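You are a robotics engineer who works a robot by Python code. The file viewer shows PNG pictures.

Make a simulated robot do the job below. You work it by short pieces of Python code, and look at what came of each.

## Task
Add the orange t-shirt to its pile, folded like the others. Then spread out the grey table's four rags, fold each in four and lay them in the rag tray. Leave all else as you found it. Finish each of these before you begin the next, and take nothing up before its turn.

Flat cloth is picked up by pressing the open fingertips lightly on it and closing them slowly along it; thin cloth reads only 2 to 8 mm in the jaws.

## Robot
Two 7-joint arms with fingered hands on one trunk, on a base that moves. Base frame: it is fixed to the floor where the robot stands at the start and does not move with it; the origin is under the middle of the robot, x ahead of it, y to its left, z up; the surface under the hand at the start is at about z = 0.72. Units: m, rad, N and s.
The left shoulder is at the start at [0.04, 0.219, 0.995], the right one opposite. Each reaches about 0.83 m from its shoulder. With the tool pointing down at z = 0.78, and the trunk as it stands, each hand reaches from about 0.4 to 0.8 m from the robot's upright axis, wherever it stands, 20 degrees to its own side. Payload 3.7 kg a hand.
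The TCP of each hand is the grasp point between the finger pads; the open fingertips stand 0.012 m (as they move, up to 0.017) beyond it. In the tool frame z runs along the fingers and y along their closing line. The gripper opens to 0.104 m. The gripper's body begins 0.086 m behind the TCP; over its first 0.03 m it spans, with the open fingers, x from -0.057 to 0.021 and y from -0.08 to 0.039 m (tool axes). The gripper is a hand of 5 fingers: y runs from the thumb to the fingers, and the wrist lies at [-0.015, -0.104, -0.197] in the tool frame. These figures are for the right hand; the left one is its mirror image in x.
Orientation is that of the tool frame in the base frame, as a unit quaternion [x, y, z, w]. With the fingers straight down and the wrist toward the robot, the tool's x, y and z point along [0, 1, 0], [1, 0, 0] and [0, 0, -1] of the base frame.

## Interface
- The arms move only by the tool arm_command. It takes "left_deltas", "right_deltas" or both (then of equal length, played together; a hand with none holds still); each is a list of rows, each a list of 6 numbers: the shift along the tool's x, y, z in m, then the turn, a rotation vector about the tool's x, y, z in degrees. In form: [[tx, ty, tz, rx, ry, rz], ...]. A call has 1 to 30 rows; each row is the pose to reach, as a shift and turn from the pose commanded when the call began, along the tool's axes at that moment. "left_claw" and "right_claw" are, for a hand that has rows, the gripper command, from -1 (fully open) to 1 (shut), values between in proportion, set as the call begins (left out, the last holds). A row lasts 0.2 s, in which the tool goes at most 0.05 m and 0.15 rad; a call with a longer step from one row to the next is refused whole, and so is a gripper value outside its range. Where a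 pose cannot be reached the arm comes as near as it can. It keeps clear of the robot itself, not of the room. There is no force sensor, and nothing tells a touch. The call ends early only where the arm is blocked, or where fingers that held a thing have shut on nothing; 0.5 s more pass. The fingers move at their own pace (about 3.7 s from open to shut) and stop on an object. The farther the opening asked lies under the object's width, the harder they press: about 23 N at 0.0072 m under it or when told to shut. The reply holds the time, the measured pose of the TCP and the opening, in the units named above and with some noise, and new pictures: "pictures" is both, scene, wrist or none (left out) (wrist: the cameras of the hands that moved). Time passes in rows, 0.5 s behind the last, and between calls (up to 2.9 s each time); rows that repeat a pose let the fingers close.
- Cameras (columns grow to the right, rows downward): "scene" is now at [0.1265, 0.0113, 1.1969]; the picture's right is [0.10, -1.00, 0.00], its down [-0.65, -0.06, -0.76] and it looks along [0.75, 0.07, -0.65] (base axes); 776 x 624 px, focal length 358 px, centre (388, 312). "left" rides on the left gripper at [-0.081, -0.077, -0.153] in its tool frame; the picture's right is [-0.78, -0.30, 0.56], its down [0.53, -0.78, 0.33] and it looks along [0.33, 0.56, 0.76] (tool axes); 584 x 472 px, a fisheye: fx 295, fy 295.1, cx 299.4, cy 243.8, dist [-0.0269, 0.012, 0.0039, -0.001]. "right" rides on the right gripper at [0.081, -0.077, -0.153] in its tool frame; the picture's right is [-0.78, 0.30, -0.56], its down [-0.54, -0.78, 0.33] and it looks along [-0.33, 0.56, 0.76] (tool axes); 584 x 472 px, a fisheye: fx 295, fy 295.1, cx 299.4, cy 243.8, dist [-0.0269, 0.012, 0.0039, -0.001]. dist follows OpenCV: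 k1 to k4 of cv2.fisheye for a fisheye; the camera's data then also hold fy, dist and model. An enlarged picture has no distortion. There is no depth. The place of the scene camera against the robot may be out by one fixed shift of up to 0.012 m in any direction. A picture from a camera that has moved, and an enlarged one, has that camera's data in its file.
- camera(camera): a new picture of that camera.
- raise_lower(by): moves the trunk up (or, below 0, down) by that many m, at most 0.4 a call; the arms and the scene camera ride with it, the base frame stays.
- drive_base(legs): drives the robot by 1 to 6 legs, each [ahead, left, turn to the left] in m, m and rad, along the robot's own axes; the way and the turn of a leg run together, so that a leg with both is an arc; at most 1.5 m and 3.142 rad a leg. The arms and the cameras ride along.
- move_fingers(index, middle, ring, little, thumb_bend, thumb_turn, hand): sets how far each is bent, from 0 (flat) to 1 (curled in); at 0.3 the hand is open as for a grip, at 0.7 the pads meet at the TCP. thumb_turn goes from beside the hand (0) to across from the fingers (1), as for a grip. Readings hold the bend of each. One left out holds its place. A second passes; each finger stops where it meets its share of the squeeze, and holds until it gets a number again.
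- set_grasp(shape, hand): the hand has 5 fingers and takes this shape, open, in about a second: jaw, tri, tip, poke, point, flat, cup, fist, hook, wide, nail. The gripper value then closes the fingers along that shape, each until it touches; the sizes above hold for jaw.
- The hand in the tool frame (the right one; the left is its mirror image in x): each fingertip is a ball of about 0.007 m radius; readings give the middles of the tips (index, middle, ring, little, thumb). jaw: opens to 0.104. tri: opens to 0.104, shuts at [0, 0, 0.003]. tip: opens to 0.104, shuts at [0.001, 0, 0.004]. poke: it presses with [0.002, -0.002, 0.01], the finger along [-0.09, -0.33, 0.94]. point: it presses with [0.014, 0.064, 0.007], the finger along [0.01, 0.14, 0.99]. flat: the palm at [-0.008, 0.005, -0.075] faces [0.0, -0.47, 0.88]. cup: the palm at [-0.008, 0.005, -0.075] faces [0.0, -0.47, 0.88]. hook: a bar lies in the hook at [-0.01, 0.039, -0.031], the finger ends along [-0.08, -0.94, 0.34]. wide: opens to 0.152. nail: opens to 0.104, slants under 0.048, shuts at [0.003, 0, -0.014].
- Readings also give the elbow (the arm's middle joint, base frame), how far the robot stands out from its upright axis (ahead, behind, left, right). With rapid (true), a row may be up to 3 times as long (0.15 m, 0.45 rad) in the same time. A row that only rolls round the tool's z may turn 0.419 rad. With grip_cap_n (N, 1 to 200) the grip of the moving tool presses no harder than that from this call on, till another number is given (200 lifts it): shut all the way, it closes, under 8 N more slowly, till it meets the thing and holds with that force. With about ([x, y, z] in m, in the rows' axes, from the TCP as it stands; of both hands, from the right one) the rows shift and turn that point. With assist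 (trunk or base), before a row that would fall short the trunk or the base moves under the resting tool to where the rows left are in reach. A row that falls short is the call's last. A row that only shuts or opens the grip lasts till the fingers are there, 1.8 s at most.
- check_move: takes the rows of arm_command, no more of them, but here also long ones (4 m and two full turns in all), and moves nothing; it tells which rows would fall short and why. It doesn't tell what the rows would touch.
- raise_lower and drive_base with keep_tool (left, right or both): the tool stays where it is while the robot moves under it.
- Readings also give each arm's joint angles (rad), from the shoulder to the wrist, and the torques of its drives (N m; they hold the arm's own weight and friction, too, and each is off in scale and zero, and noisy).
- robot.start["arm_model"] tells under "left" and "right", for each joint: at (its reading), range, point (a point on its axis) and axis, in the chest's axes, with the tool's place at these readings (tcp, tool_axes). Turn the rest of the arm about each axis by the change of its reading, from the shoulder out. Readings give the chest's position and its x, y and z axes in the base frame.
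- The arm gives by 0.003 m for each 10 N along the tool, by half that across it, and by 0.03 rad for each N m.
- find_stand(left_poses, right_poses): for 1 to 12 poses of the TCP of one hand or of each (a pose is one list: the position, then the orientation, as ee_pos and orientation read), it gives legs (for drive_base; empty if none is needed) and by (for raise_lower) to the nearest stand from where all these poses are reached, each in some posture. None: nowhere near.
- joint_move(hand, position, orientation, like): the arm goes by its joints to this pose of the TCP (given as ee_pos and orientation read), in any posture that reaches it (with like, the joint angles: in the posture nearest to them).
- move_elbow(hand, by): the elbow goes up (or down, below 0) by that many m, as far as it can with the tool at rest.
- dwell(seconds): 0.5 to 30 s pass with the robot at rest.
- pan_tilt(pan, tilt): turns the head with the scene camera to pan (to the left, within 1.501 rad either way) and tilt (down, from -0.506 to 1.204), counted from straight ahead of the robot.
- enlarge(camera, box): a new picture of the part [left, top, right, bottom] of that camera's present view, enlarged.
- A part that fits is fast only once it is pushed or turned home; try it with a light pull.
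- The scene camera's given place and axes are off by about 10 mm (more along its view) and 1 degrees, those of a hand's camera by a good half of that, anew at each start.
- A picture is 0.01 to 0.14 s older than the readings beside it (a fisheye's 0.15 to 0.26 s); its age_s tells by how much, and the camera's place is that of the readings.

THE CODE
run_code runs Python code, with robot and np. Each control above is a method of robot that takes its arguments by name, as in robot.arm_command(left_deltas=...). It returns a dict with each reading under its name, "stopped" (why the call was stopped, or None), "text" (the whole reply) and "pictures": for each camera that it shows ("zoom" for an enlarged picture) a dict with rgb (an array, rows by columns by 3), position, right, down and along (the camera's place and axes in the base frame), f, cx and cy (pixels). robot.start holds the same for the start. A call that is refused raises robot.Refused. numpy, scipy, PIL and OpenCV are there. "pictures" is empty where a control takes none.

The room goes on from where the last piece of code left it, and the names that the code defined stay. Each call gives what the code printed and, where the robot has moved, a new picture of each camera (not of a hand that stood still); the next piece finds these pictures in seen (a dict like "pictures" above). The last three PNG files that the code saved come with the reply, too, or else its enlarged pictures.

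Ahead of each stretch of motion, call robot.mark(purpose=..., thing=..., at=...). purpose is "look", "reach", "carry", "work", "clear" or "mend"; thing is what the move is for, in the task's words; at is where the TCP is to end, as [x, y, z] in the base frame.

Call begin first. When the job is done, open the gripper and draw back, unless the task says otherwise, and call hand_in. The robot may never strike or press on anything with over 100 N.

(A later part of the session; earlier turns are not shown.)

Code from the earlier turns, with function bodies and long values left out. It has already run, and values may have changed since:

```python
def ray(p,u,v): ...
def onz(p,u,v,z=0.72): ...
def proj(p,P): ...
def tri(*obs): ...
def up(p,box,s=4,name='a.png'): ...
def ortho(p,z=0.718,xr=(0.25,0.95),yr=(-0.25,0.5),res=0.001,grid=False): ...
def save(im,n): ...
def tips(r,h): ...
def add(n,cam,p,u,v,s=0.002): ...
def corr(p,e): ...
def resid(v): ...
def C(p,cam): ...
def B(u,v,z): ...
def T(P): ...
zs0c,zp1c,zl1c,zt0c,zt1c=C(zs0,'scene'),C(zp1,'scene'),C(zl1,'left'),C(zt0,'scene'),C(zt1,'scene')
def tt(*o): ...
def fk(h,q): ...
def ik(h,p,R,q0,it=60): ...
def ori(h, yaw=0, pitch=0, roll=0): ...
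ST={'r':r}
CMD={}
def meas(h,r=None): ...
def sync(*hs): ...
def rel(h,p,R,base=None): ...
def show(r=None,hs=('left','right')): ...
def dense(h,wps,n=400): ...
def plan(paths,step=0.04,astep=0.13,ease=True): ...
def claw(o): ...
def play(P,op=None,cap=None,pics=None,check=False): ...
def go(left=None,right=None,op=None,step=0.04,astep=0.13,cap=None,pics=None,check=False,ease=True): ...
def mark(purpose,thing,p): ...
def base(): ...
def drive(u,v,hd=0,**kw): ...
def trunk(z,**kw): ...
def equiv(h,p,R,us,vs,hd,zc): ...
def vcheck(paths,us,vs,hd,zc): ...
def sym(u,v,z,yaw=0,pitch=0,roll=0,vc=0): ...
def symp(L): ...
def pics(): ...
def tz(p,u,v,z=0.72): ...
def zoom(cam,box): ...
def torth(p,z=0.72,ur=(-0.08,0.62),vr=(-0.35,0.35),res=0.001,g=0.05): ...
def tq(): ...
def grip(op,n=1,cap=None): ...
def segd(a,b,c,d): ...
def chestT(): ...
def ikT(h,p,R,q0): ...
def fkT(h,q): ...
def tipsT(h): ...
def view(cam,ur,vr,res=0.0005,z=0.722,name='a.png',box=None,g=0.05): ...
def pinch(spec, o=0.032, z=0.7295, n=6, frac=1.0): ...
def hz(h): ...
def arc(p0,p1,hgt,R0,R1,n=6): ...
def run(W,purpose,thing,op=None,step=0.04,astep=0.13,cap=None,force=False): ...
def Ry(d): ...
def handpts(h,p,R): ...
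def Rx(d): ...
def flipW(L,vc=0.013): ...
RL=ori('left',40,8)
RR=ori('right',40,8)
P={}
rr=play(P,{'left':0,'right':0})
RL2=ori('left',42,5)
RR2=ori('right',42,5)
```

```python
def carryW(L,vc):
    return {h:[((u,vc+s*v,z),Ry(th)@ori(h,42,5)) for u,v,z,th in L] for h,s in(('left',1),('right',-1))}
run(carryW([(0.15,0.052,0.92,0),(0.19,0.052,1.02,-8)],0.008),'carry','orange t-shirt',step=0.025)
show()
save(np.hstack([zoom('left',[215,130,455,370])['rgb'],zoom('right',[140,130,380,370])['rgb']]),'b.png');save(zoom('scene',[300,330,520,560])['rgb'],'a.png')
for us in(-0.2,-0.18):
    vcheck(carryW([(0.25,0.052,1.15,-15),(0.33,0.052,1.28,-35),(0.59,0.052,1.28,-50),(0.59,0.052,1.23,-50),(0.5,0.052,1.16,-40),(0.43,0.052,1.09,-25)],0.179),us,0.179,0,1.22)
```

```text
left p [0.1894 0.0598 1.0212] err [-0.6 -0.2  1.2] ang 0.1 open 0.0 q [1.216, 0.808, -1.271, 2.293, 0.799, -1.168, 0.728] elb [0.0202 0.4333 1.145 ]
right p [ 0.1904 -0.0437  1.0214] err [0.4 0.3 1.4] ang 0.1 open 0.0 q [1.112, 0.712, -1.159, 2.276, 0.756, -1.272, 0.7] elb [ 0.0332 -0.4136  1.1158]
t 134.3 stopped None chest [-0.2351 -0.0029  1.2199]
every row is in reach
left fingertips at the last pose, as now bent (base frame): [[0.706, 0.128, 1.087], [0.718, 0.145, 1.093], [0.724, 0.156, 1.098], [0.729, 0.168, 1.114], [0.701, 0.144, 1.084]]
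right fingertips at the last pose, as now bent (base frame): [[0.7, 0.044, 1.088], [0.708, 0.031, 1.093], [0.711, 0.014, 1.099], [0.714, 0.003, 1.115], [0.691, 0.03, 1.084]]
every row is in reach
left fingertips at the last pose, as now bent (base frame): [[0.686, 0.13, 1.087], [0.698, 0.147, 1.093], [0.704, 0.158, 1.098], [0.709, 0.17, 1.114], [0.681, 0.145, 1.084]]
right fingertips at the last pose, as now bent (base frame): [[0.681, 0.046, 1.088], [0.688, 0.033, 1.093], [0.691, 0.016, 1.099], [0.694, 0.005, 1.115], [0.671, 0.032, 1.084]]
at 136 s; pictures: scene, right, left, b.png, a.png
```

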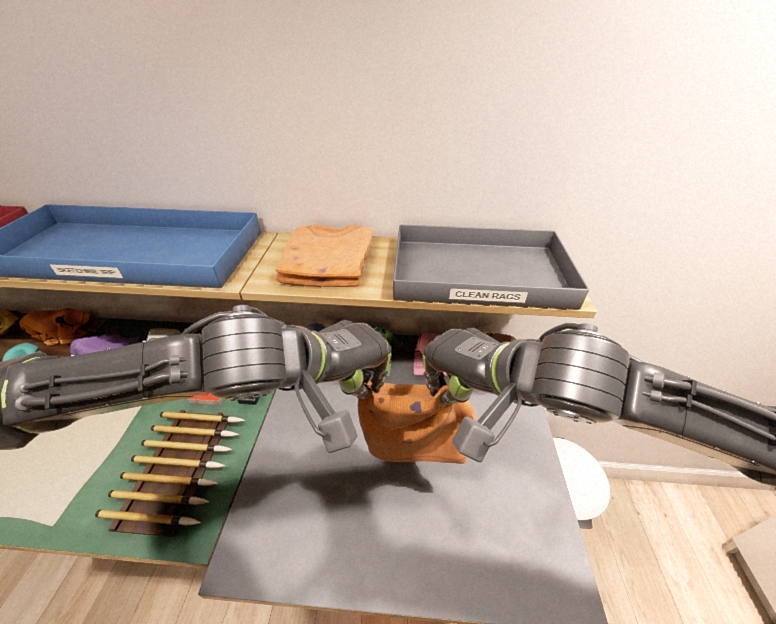

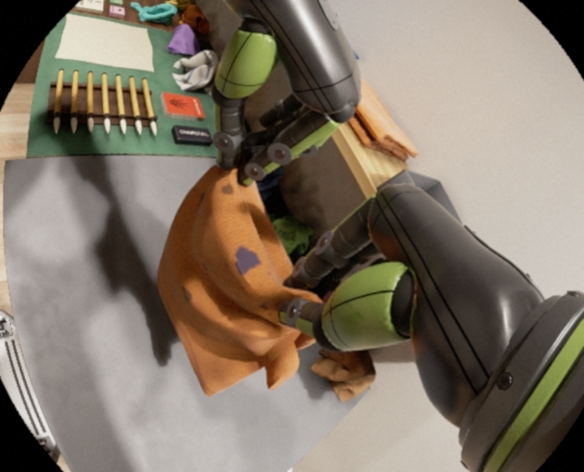

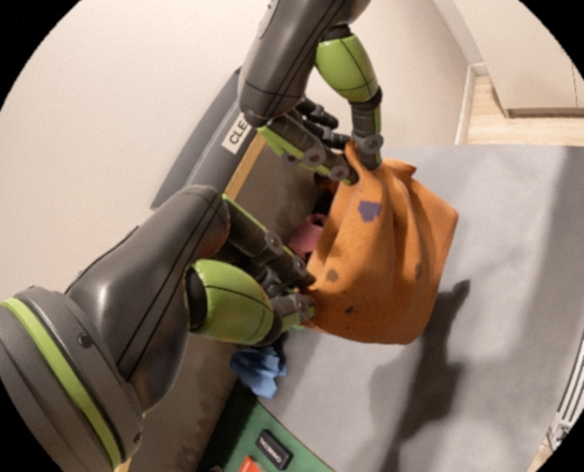

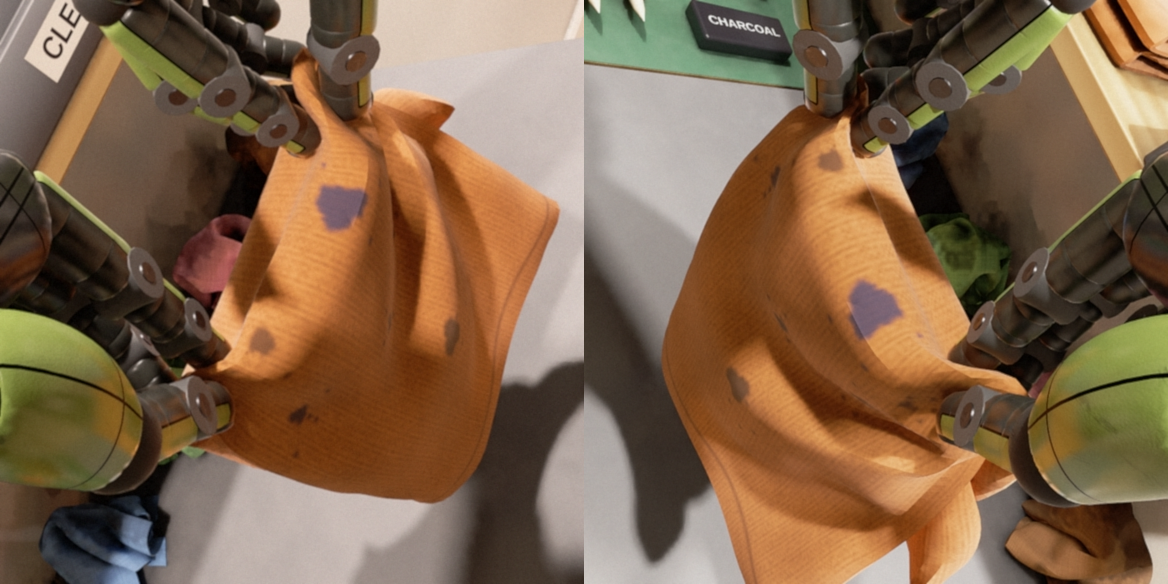

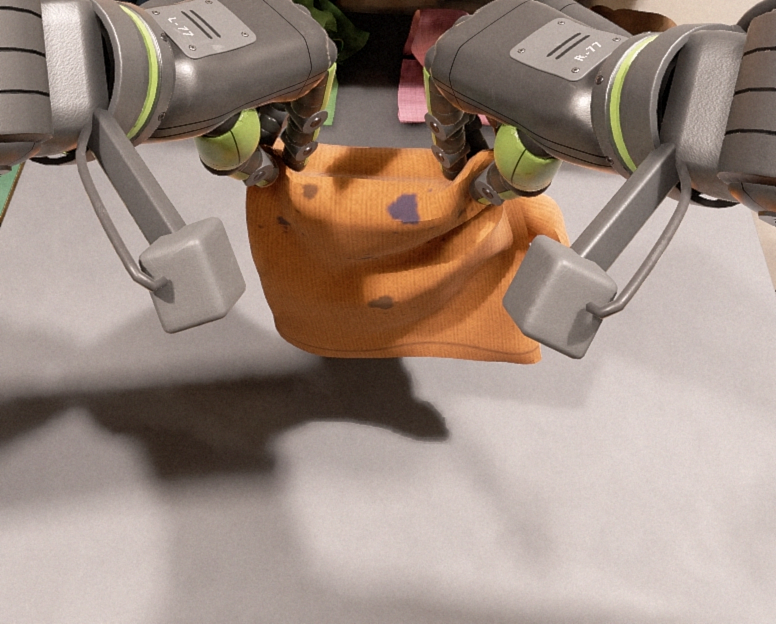

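```python
P={c:C(seen[c],c) for c in seen}
print('hem R',tt((P['right'],207,394),(P['left'],458,213),(P['scene'],465,463)))
print('hem L',tt((P['right'],158,272),(P['left'],408,343)))
print('pleat',tt((P['right'],270,389),(P['left'],416,168)))
mark('carry','orange t-shirt',(0.47,0.127,1.31))
drive(-0.2,0.175,0)
run(carryW([(0.25,0.052,1.17,-15),(0.30,0.052,1.29,-25),(0.38,0.052,1.305,-33),(0.5,0.052,1.30,-42)],0.185),'carry','orange t-shirt',step=0.03)
show()
```

```text
hem R (array([ 0.1832, -0.0998,  0.8458]), array([0.0005, 0.0007, 0.0007]))
hem L (array([0.215 , 0.0623, 0.7818]), array([0.003, 0.003]))
pleat (array([ 0.2095, -0.1088,  0.9223]), array([0.0002, 0.0002]))
base [-0.203  0.174  0.285] None
left p [0.4996 0.2351 1.3007] err [-0.4 -1.9  0.7] ang 0.5 open 0.0 q [1.632, 0.442, -1.087, 1.335, 0.946, -0.827, 0.007] elb [0.1323 0.5144 1.2479]
right p [0.4984 0.1313 1.3006] err [-1.6 -1.7  0.6] ang 0.2 open 0.0 q [1.573, 0.374, -0.976, 1.33, 0.86, -0.897, -0.012] elb [ 0.1421 -0.1441  1.2319]
t 141.7 stopped None chest [-0.1958  0.1751  1.2201]
at 142 s; pictures: scene, right, left
```

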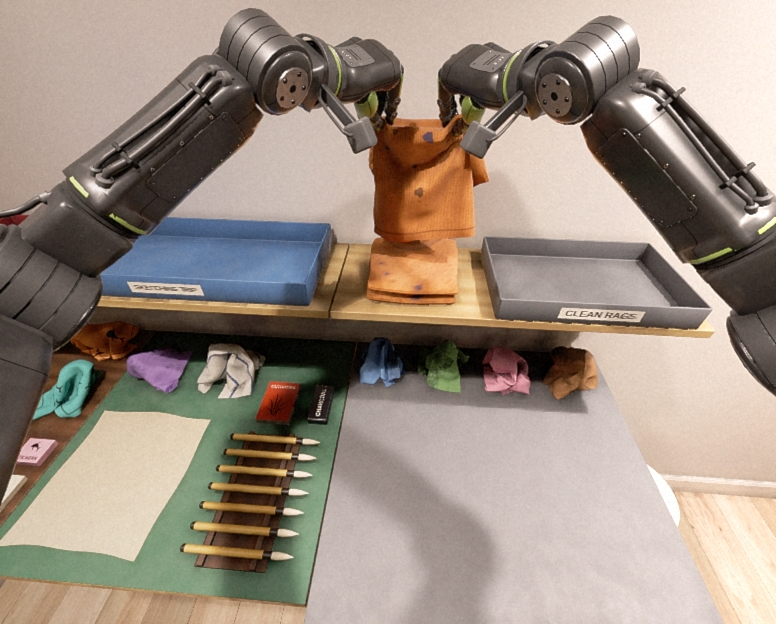

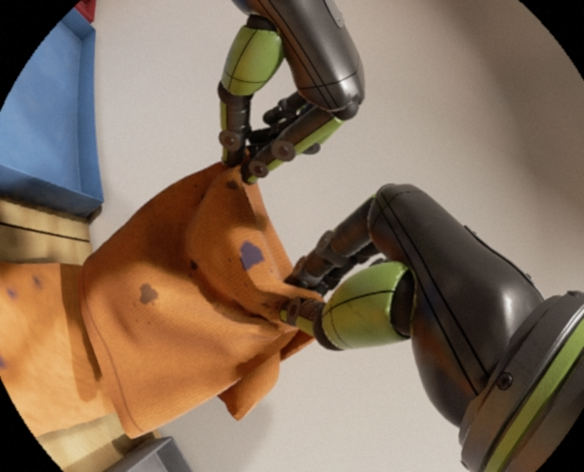

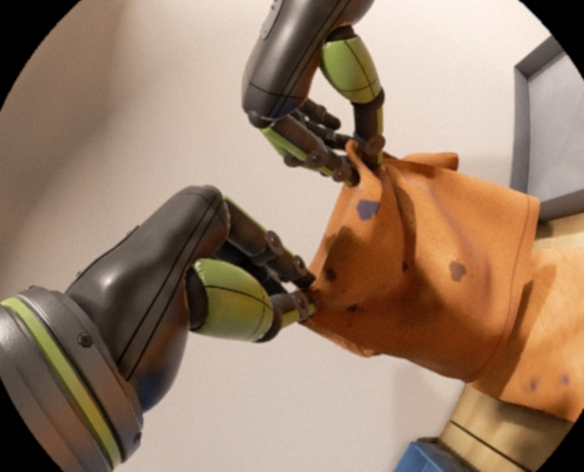

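```python
zS=zoom('scene',[340,100,520,320]);zR=zoom('right',[0,150,330,472]);zL=zoom('left',[290,130,584,430])
P={c:C(seen[c],c) for c in seen}
print('hem R',tt((P['right'],133,437),(P['left'],540,199),(P['scene'],472,236)))
print('hem L',tt((P['right'],83,266),(P['left'],468,382)),tt((P['left'],468,382),(P['scene'],385,241)))
print('stain',tt((P['right'],148,293),(P['left'],457,270),(P['scene'],419,192)))
print('pleat',tt((P['right'],238,421),(P['left'],458,154),(P['scene'],490,182)))
print('pile corners',tz(P['scene'],368,292,1.058),tz(P['scene'],457,296,1.055))
```

```text
hem R (array([0.4774, 0.08  , 1.1339]), array([0.0036, 0.0025, 0.0037]))
hem L (array([0.5479, 0.2534, 1.0847]), array([0.0054, 0.0054])) (array([0.5898, 0.2486, 1.051 ]), array([0.0086, 0.0086]))
stain (array([0.4897, 0.1762, 1.2016]), array([0.0015, 0.0015, 0.0021]))
pleat (array([0.5184, 0.0613, 1.2112]), array([0.0016, 0.0012, 0.0021]))
pile corners [0.4025 0.2541 1.058 ] [0.4075 0.1031 1.055 ]
at 144 s; pictures: 254_zoom.png, 255_zoom.png, 256_zoom.png
```

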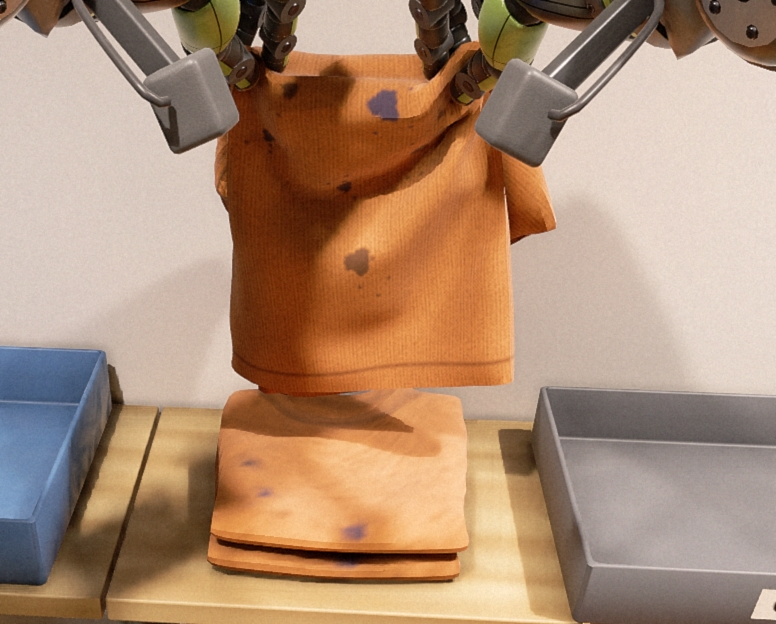

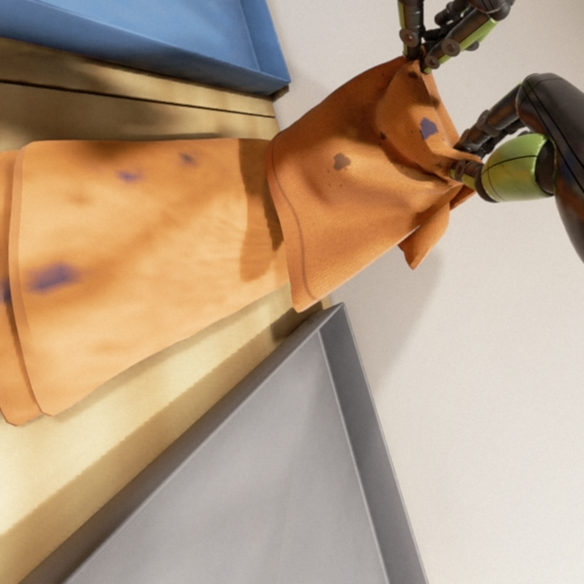

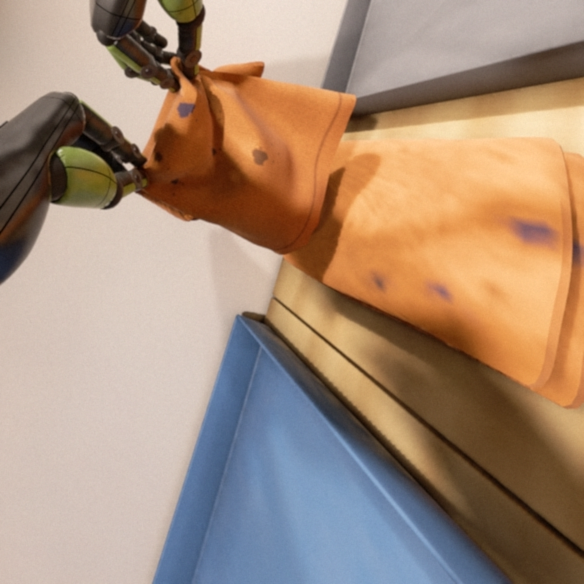

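```python
W=carryW([(0.57,0.053,1.285,-48),(0.596,0.053,1.262,-52),(0.594,0.053,1.232,-52),(0.56,0.053,1.198,-48)],0.196)
run(W,'carry','orange t-shirt',step=0.018)
show()
zS=zoom('scene',[340,130,520,320]);zR=zoom('right',[0,150,330,472]);zL=zoom('left',[290,130,584,430])
```

```text
left p [0.5601 0.2473 1.1987] err [ 0.1 -1.7  0.7] ang 0.3 open 0.0 q [1.389, 0.401, -1.059, 1.194, 0.773, -0.504, -0.089] elb [0.1356 0.5026 1.1768]
right p [0.5599 0.1415 1.1986] err [-0.1 -1.5  0.6] ang 0.2 open 0.0 q [1.347, 0.291, -0.965, 1.164, 0.653, -0.564, -0.084] elb [ 0.1435 -0.1188  1.1638]
t 146.4 stopped None chest [-0.1951  0.1752  1.2208]
at 147 s; pictures: scene, right, left, 259_zoom.png, 260_zoom.png, 261_zoom.png
```

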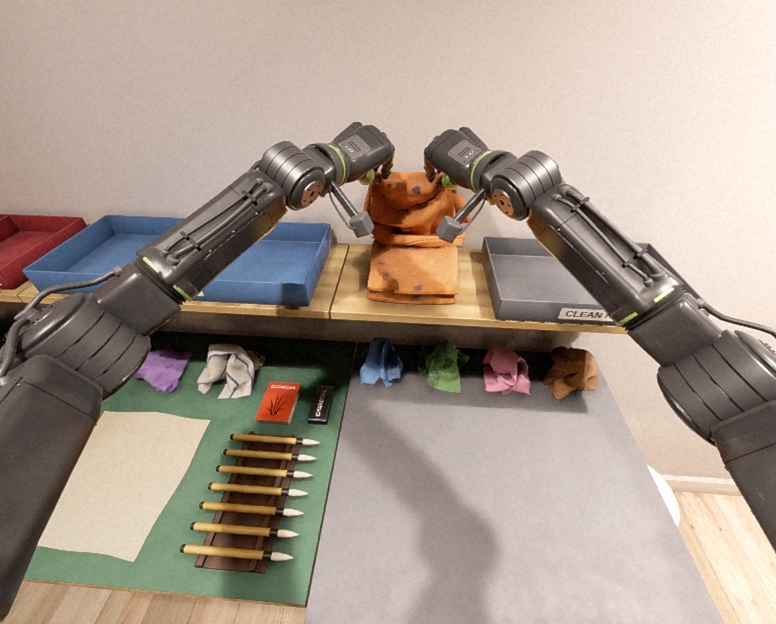

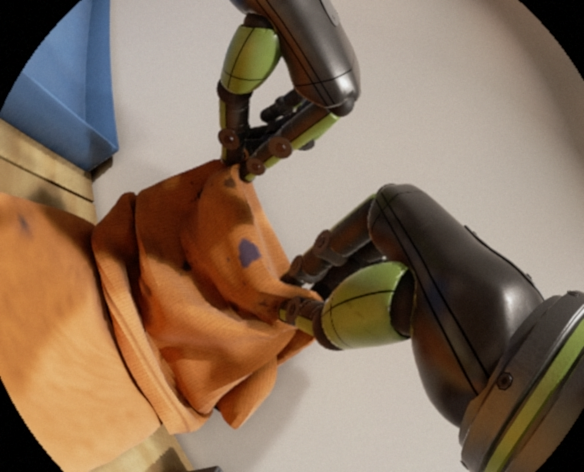

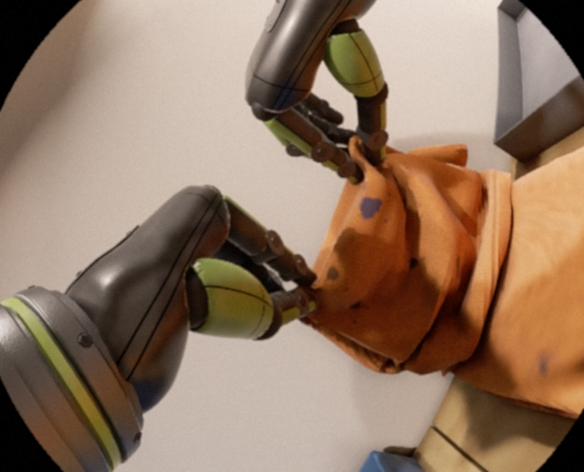

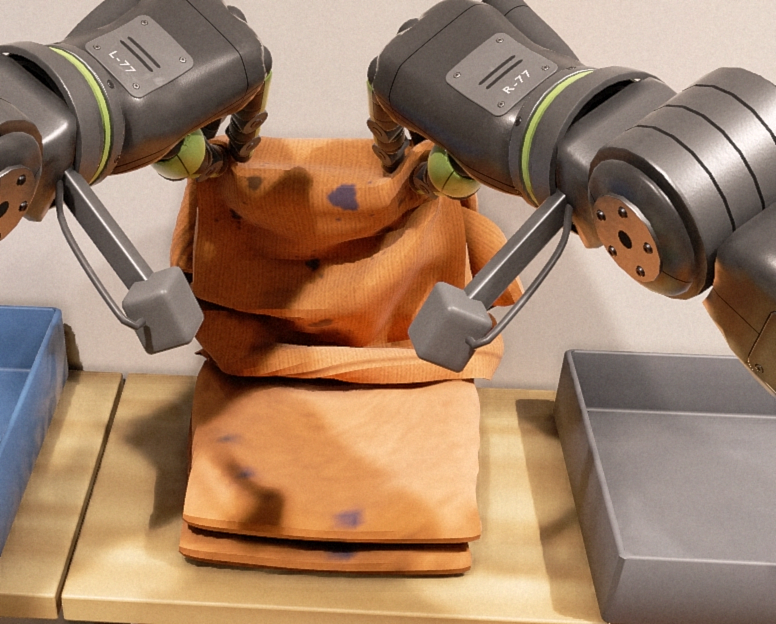

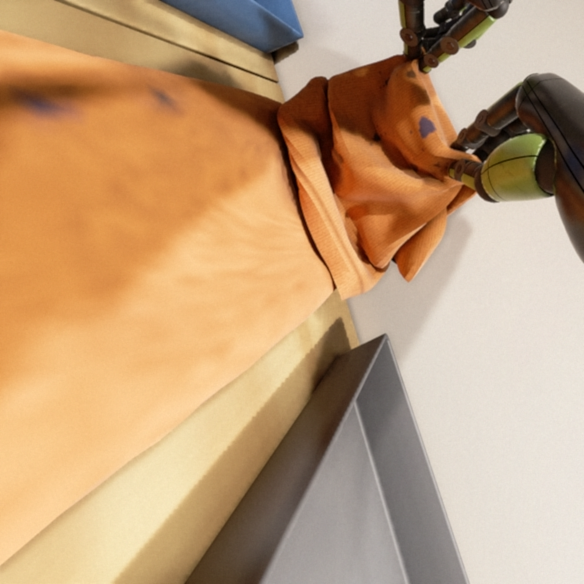

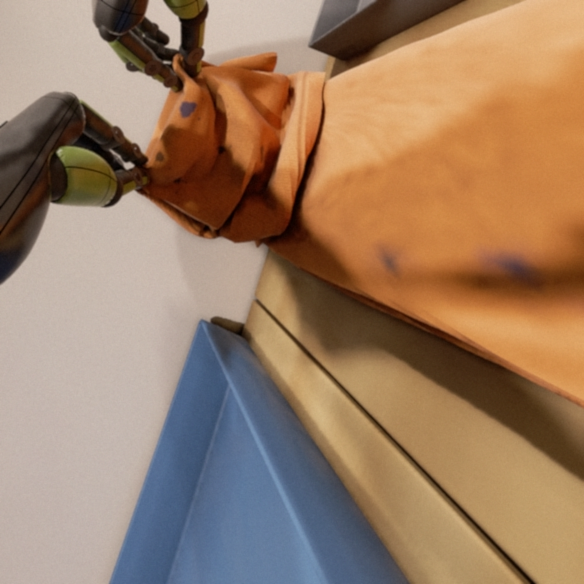

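```python
print('hem R',tt((zS,492,377),(zR,341,299),(zL,324,72)))
print('stain',tt((zS,318,326),(zR,351,223)))
print('stain7',tt((zS,313,265),(zR,378,140),(zL,215,150)))
print('hem L?',tt((zS,203,352),(zR,279,110)),tt((zR,279,110),(zL,280,235)))
print('pile FR',tt((zS,480,532),(zs0c,578,306)),'FL',tt((zS,183,513),(zs0c,223,272)))
```

```text
hem R (array([0.554 , 0.0863, 1.0725]), array([0.0017, 0.0018, 0.0007]))
stain (array([0.2504, 0.1688, 1.2715]), array([0.0239, 0.0239]))
stain7 (array([0.5761, 0.1942, 1.1316]), array([0.0041, 0.0018, 0.0032]))
hem L? (array([0.5741, 0.2599, 1.0617]), array([0.0064, 0.0064])) (array([0.5485, 0.2442, 1.0727]), array([0.0013, 0.0013]))
pile FR (array([0.421 , 0.1009, 1.0533]), array([0.0009, 0.0009])) FL (array([0.4171, 0.2568, 1.0595]), array([0.0005, 0.0005]))
at 147 s; pictures: none, as the robot has not moved
```

```python
W={h:[carryW([x],vc)[h][0] for x,vc in(((0.52,0.053,1.168,-43),0.192),((0.47,0.053,1.128,-35),0.187),((0.433,0.053,1.098,-28),0.183))] for h in('left','right')}
run(W,'carry','orange t-shirt',step=0.018)
show()
zS=zoom('scene',[330,170,520,330]);zR=zoom('right',[150,100,480,430]);zL=zoom('left',[130,100,460,430])
```

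```text
left p [0.4332 0.234  1.0991] err [ 0.2 -2.   1.1] ang 0.5 open 0.0 q [1.201, 0.555, -1.028, 1.691, 0.723, -0.916, 0.218] elb [0.1029 0.5476 1.13  ]
right p [0.4333 0.1284 1.0984] err [ 0.3 -1.6  0.4] ang 0.2 open 0.0 q [1.157, 0.499, -0.96, 1.679, 0.691, -0.963, 0.183] elb [ 0.1067 -0.1811  1.1161]
t 149.0 stopped None chest [-0.1957  0.1752  1.2205]
at 149 s; pictures: scene, right, left, 265_zoom.png, 266_zoom.png, 267_zoom.png
```

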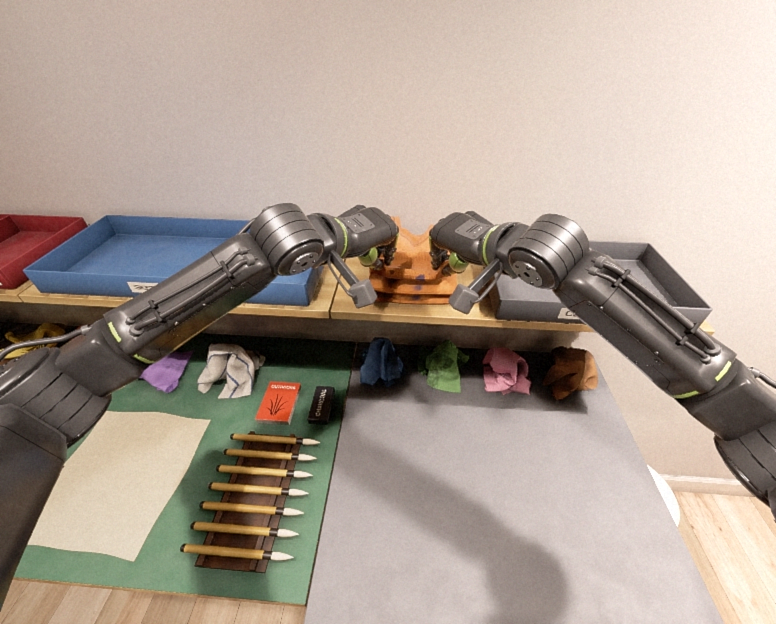

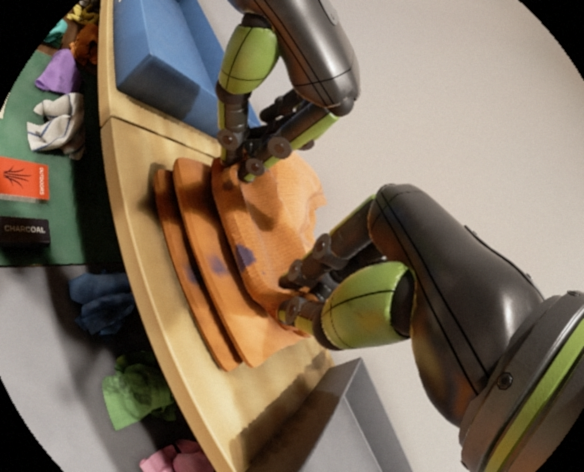

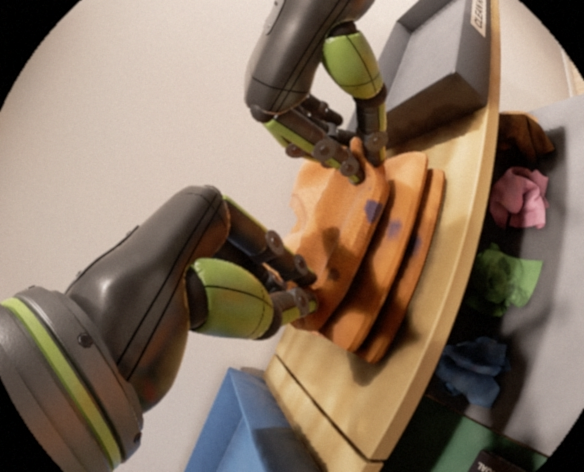

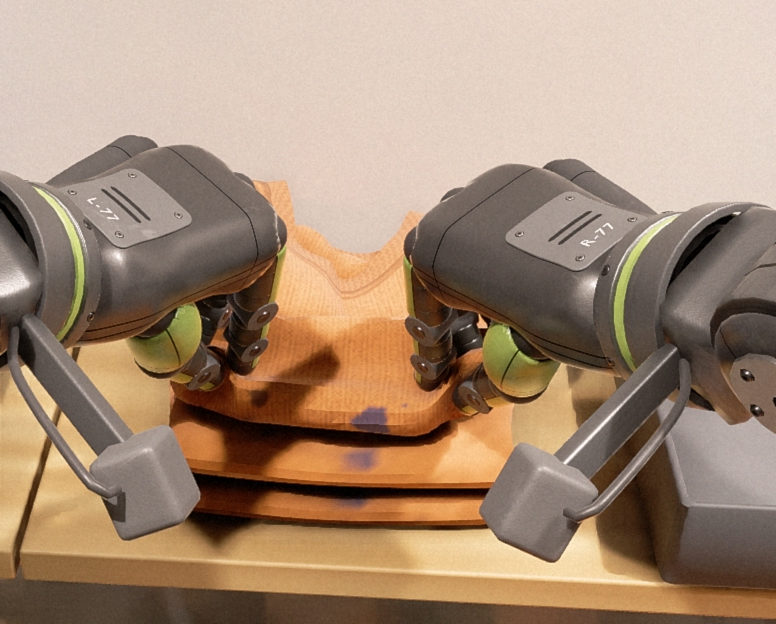

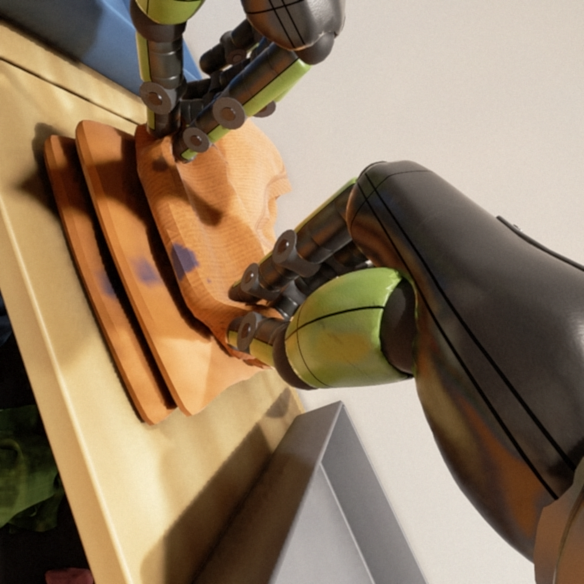

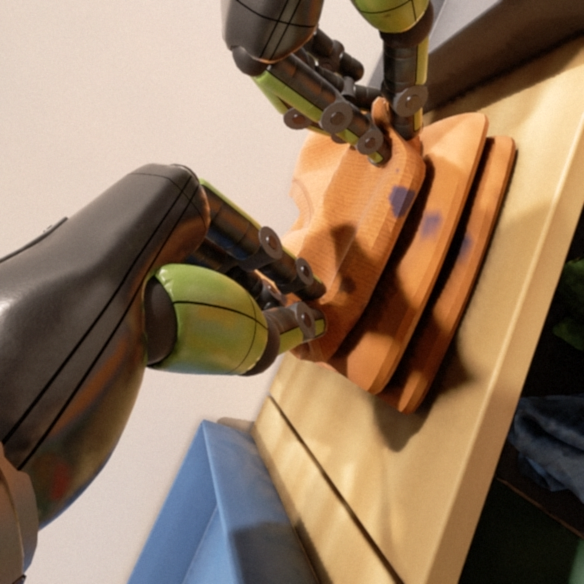

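```python
print('tipL',tt((zS,286,181),(zR,291,187)))
print('tipR',tt((zS,415,212),(zL,291,197)))
print('neck',tt((zS,343,298),(zR,265,225),(zL,314,215)))
print('purple',tt((zS,370,418),(zR,183,260),(zL,399,201)))
```

```text
tipL (array([0.5715, 0.2124, 1.1164]), array([0.0011, 0.0011]))
tipR (array([0.5918, 0.1446, 1.0925]), array([0.0006, 0.0006]))
neck (array([0.4824, 0.1781, 1.1033]), array([0.0028, 0.0039, 0.0042]))
purple (array([0.4174, 0.1666, 1.0832]), array([0.0005, 0.0002, 0.0003]))
at 149 s; pictures: none, as the robot has not moved
```

```python
run(carryW([(0.420,0.055,1.088,-25)],0.182),'carry','orange t-shirt',step=0.008)
mark('clear','orange t-shirt',(0.36,0.07,1.17))
play(plan(carryW([(0.419,0.057,1.092,-24),(0.418,0.062,1.10,-22)],0.182),0.003,0.05),{'left':0.035,'right':0.035})
run(carryW([(0.412,0.07,1.13,-22),(0.36,0.12,1.18,-25)],0.182),'clear','orange t-shirt',step=0.03)
show()
zS=zoom('scene',[340,190,500,320]);zR=zoom('right',[100,60,400,360]);zL=zoom('left',[200,60,500,360])
```

```text
left p [0.3591 0.2998 1.1803] err [-0.9 -2.2  0.3] ang 0.3 open 0.0358 q [1.325, 0.796, -0.915, 1.948, 1.019, -1.124, 0.222] elb [0.0681 0.6101 1.175 ]
right p [0.3587 0.0603 1.1803] err [-1.3 -1.7  0.3] ang 0.2 open 0.0355 q [1.251, 0.726, -0.812, 1.95, 0.972, -1.204, 0.199] elb [ 0.079  -0.2431  1.1561]
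t 154.5 stopped None chest [-0.1967  0.1751  1.2199]
at 154 s; pictures: scene, right, left, 274_zoom.png, 275_zoom.png, 276_zoom.png
```

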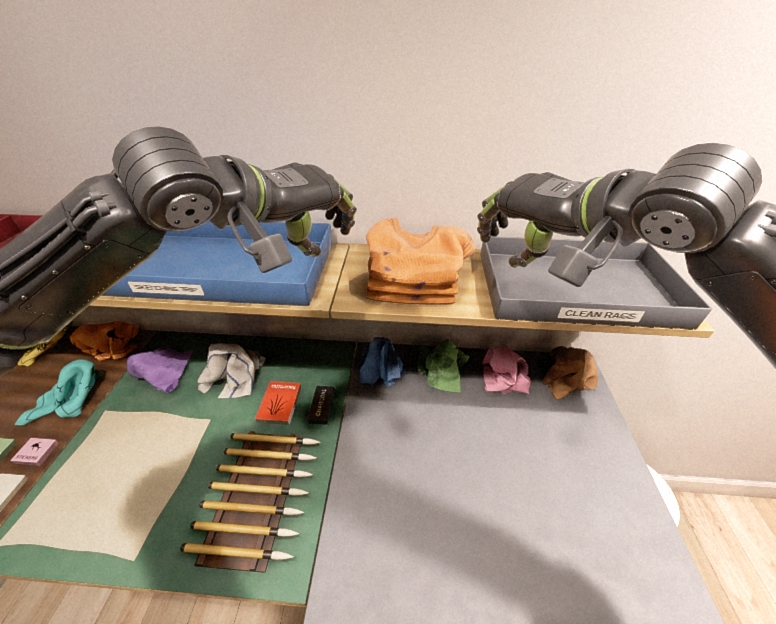

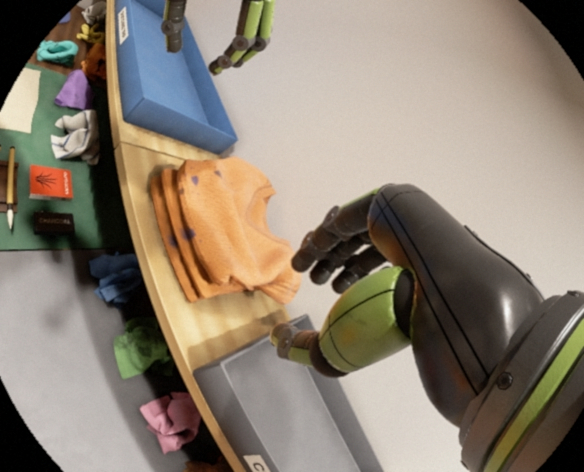

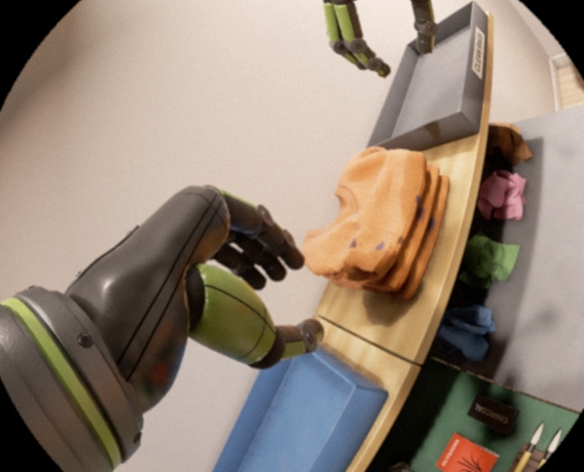

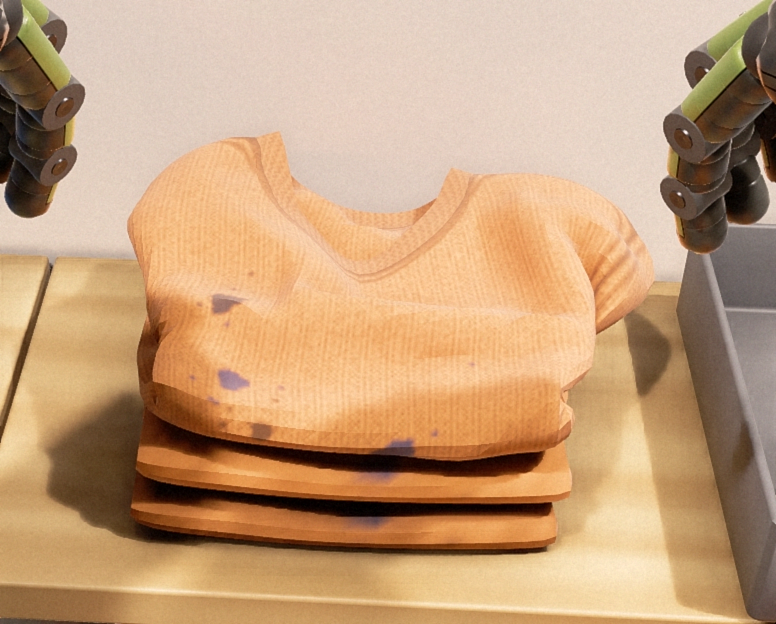

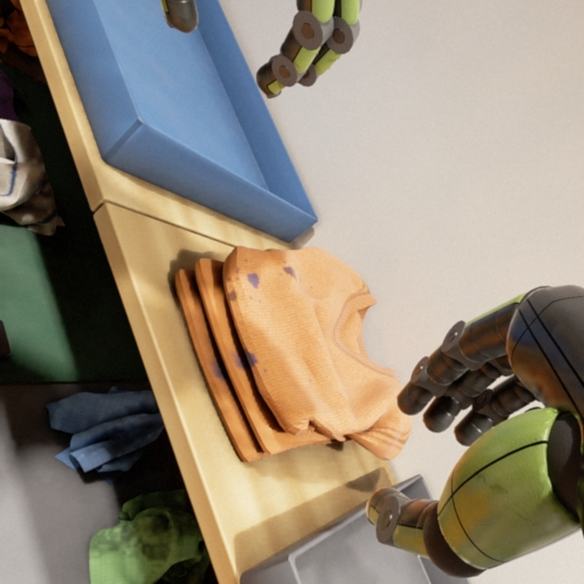

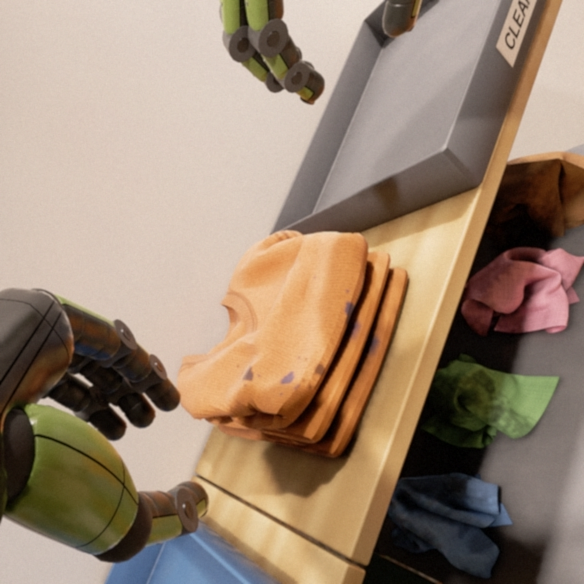

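```python
print('tipL',tt((zS,279,132),(zR,375,301)))
print('tipR',tt((zS,452,168),(zL,221,303)))
print('neck',tt((zS,360,282),(zR,333,340),(zL,256,325)))
print('purple',tt((zS,397,447),(zR,250,359),(zL,349,311)))
print('stain1',tt((zS,225,302),(zR,290,271),(zL,248,375)))
print('stain2',tt((zS,233,379),(zR,253,280),(zL,288,378)))
print('pleat',tt((zS,655,270),(zR,392,458)),tt((zS,600,333),(zR,350,439)))
print('shoulderL',tt((zS,128,222),(zL,196,419)))
print('front R',tt((zS,570,425),(zR,290,433),(zL,362,235)),'front L',tt((zS,145,395),(zR,227,258),(zL,287,425)))
zS2=zoom('scene',[420,205,490,305]);zR2=zoom('right',[200,230,320,330]);zL2=zoom('left',[290,210,420,320])
```

```text
tipL (array([0.5723, 0.2148, 1.1127]), array([0.0013, 0.0013]))
tipR (array([0.5719, 0.1428, 1.0995]), array([0.0017, 0.0017]))
neck (array([0.4933, 0.1759, 1.0922]), array([0.0032, 0.0017, 0.0017]))
purple (array([0.4088, 0.163 , 1.0756]), array([0.0014, 0.0007, 0.0008]))
stain1 (array([0.4556, 0.2273, 1.1028]), array([0.0009, 0.0002, 0.0008]))
stain2 (array([0.4279, 0.2221, 1.088 ]), array([0.0013, 0.0005, 0.0008]))
pleat (array([0.5295, 0.0624, 1.0809]), array([0.0012, 0.0012])) (array([0.4724, 0.0895, 1.0852]), array([0.0019, 0.0019]))
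shoulderL (array([0.5165, 0.2699, 1.0989]), array([0.0018, 0.0018]))
front R (array([0.4116, 0.1049, 1.0852]), array([0.0021, 0.0032, 0.001 ])) front L (array([0.4306, 0.2528, 1.0735]), array([0.0049, 0.0024, 0.0025]))
at 154 s; pictures: 278_zoom.png, 279_zoom.png, 280_zoom.png
```

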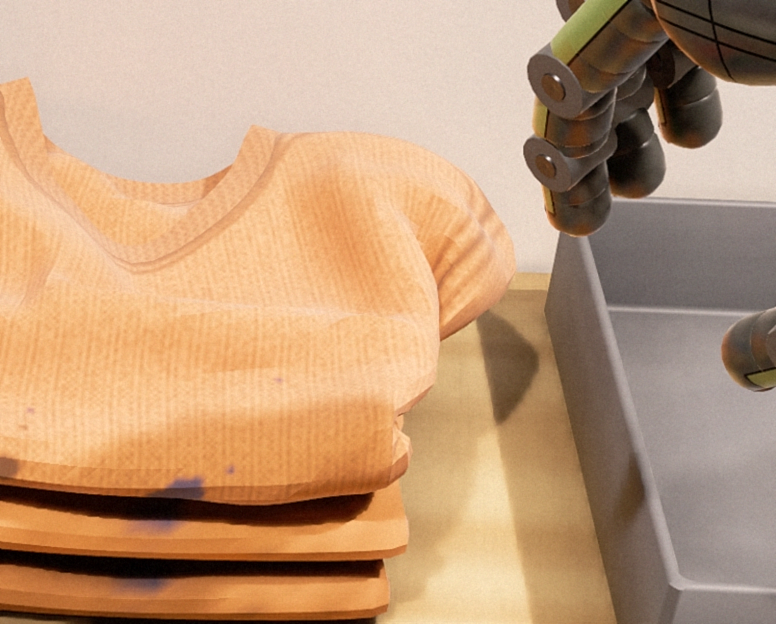

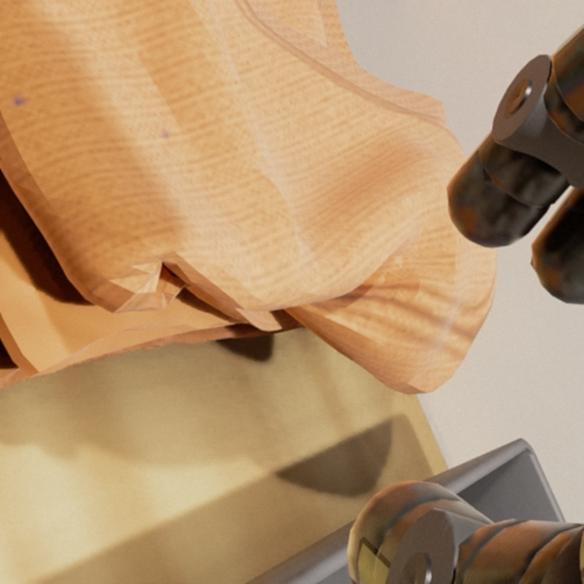

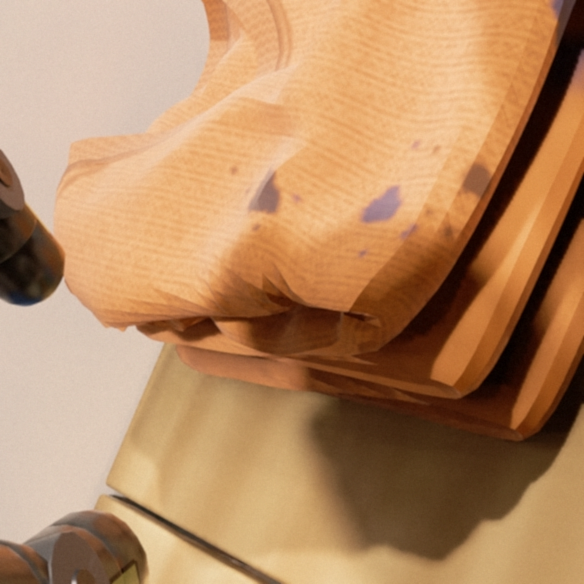

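```python
mark('work','orange t-shirt',(0.48,0.21,1.02))
rr=robot.set_grasp(shape='flat',hand='left');ST['r']=rr
print(rr['left_fingertips'],rr['left_opening'])
R_=ori('left',12,24)
F=np.array(rr['left_fingertips']);print(F@R_.T, R_@np.array([0.008,0.005,-0.075]),R_@np.array([0.015,-0.104,-0.197]),R_@np.array([-0.081,-0.077,-0.153]))
```

```text
[[-0.0105, 0.0919, -0.0195], [0.0107, 0.103, -0.0166], [0.0326, 0.094, -0.0208], [0.0536, 0.0714, -0.0317], [-0.0449, 0.0543, -0.0465]] 0.096
[[ 0.0722 -0.0261  0.0552]
 [ 0.0877 -0.0077  0.0571]
 [ 0.0825  0.0158  0.0572]
 [ 0.0623  0.0415  0.058 ]
 [ 0.0207 -0.0503  0.0646]] [-0.0237  0.0132  0.0705] [-0.1682  0.0511  0.1377] [-0.1465 -0.0517  0.1085]
at 155 s; pictures: scene, left
```

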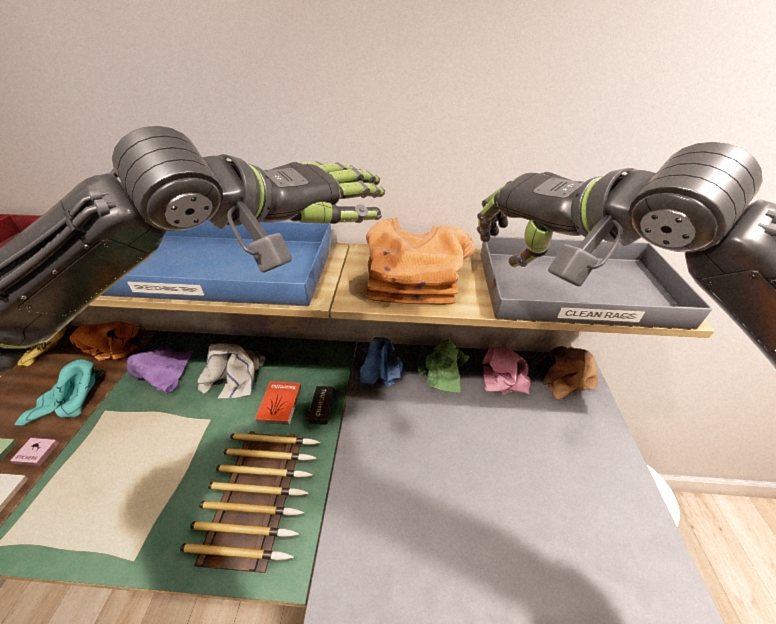

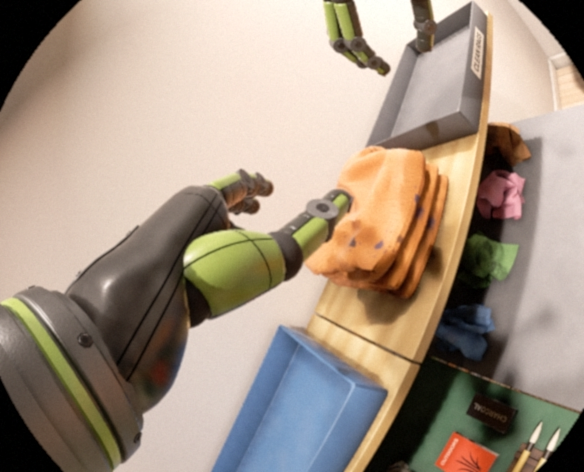

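```python
R_=ori('left',12,29)
run(dict(left=[((0.44,0.22,1.11),ori('left',18,28)),((0.462,0.205,1.07),R_),((0.465,0.205,1.045),R_)]),'work','orange t-shirt',step=0.03)
tq()
run(dict(left=[((0.474,0.205,1.026),R_)]),'work','orange t-shirt',step=0.006)
show();tq()
zS=zoom('scene',[340,190,500,320]);zR=zoom('right',[100,60,400,360])
```

```text
tq [17.58, 0.2, 6.28, 2.87, -0.55, 0.76, 0.09] [11.52, 0.45, 4.81, 1.24, -0.3, 0.79, -0.03]
left p [0.4735 0.2045 1.027 ] err [-0.5 -0.5  1. ] ang 0.1 open 0.096 q [1.065, 0.33, -1.038, 1.492, 0.22, -1.005, 0.885] elb [0.1117 0.4808 1.082 ]
right p [0.3585 0.0599 1.1806] err [-1.5 -2.1  0.6] ang 0.2 open 0.0355 q [1.253, 0.726, -0.812, 1.951, 0.972, -1.206, 0.201] elb [ 0.0792 -0.2432  1.1569]
t 159.5 stopped None chest [-0.1961  0.1742  1.22  ]
tq [16.78, -0.19, 6.1, 3.09, -0.63, 0.81, 0.12] [11.56, 0.5, 4.6, 1.18, -0.25, 0.78, -0.03]
at 160 s; pictures: scene, left, 287_zoom.png, 288_zoom.png
```

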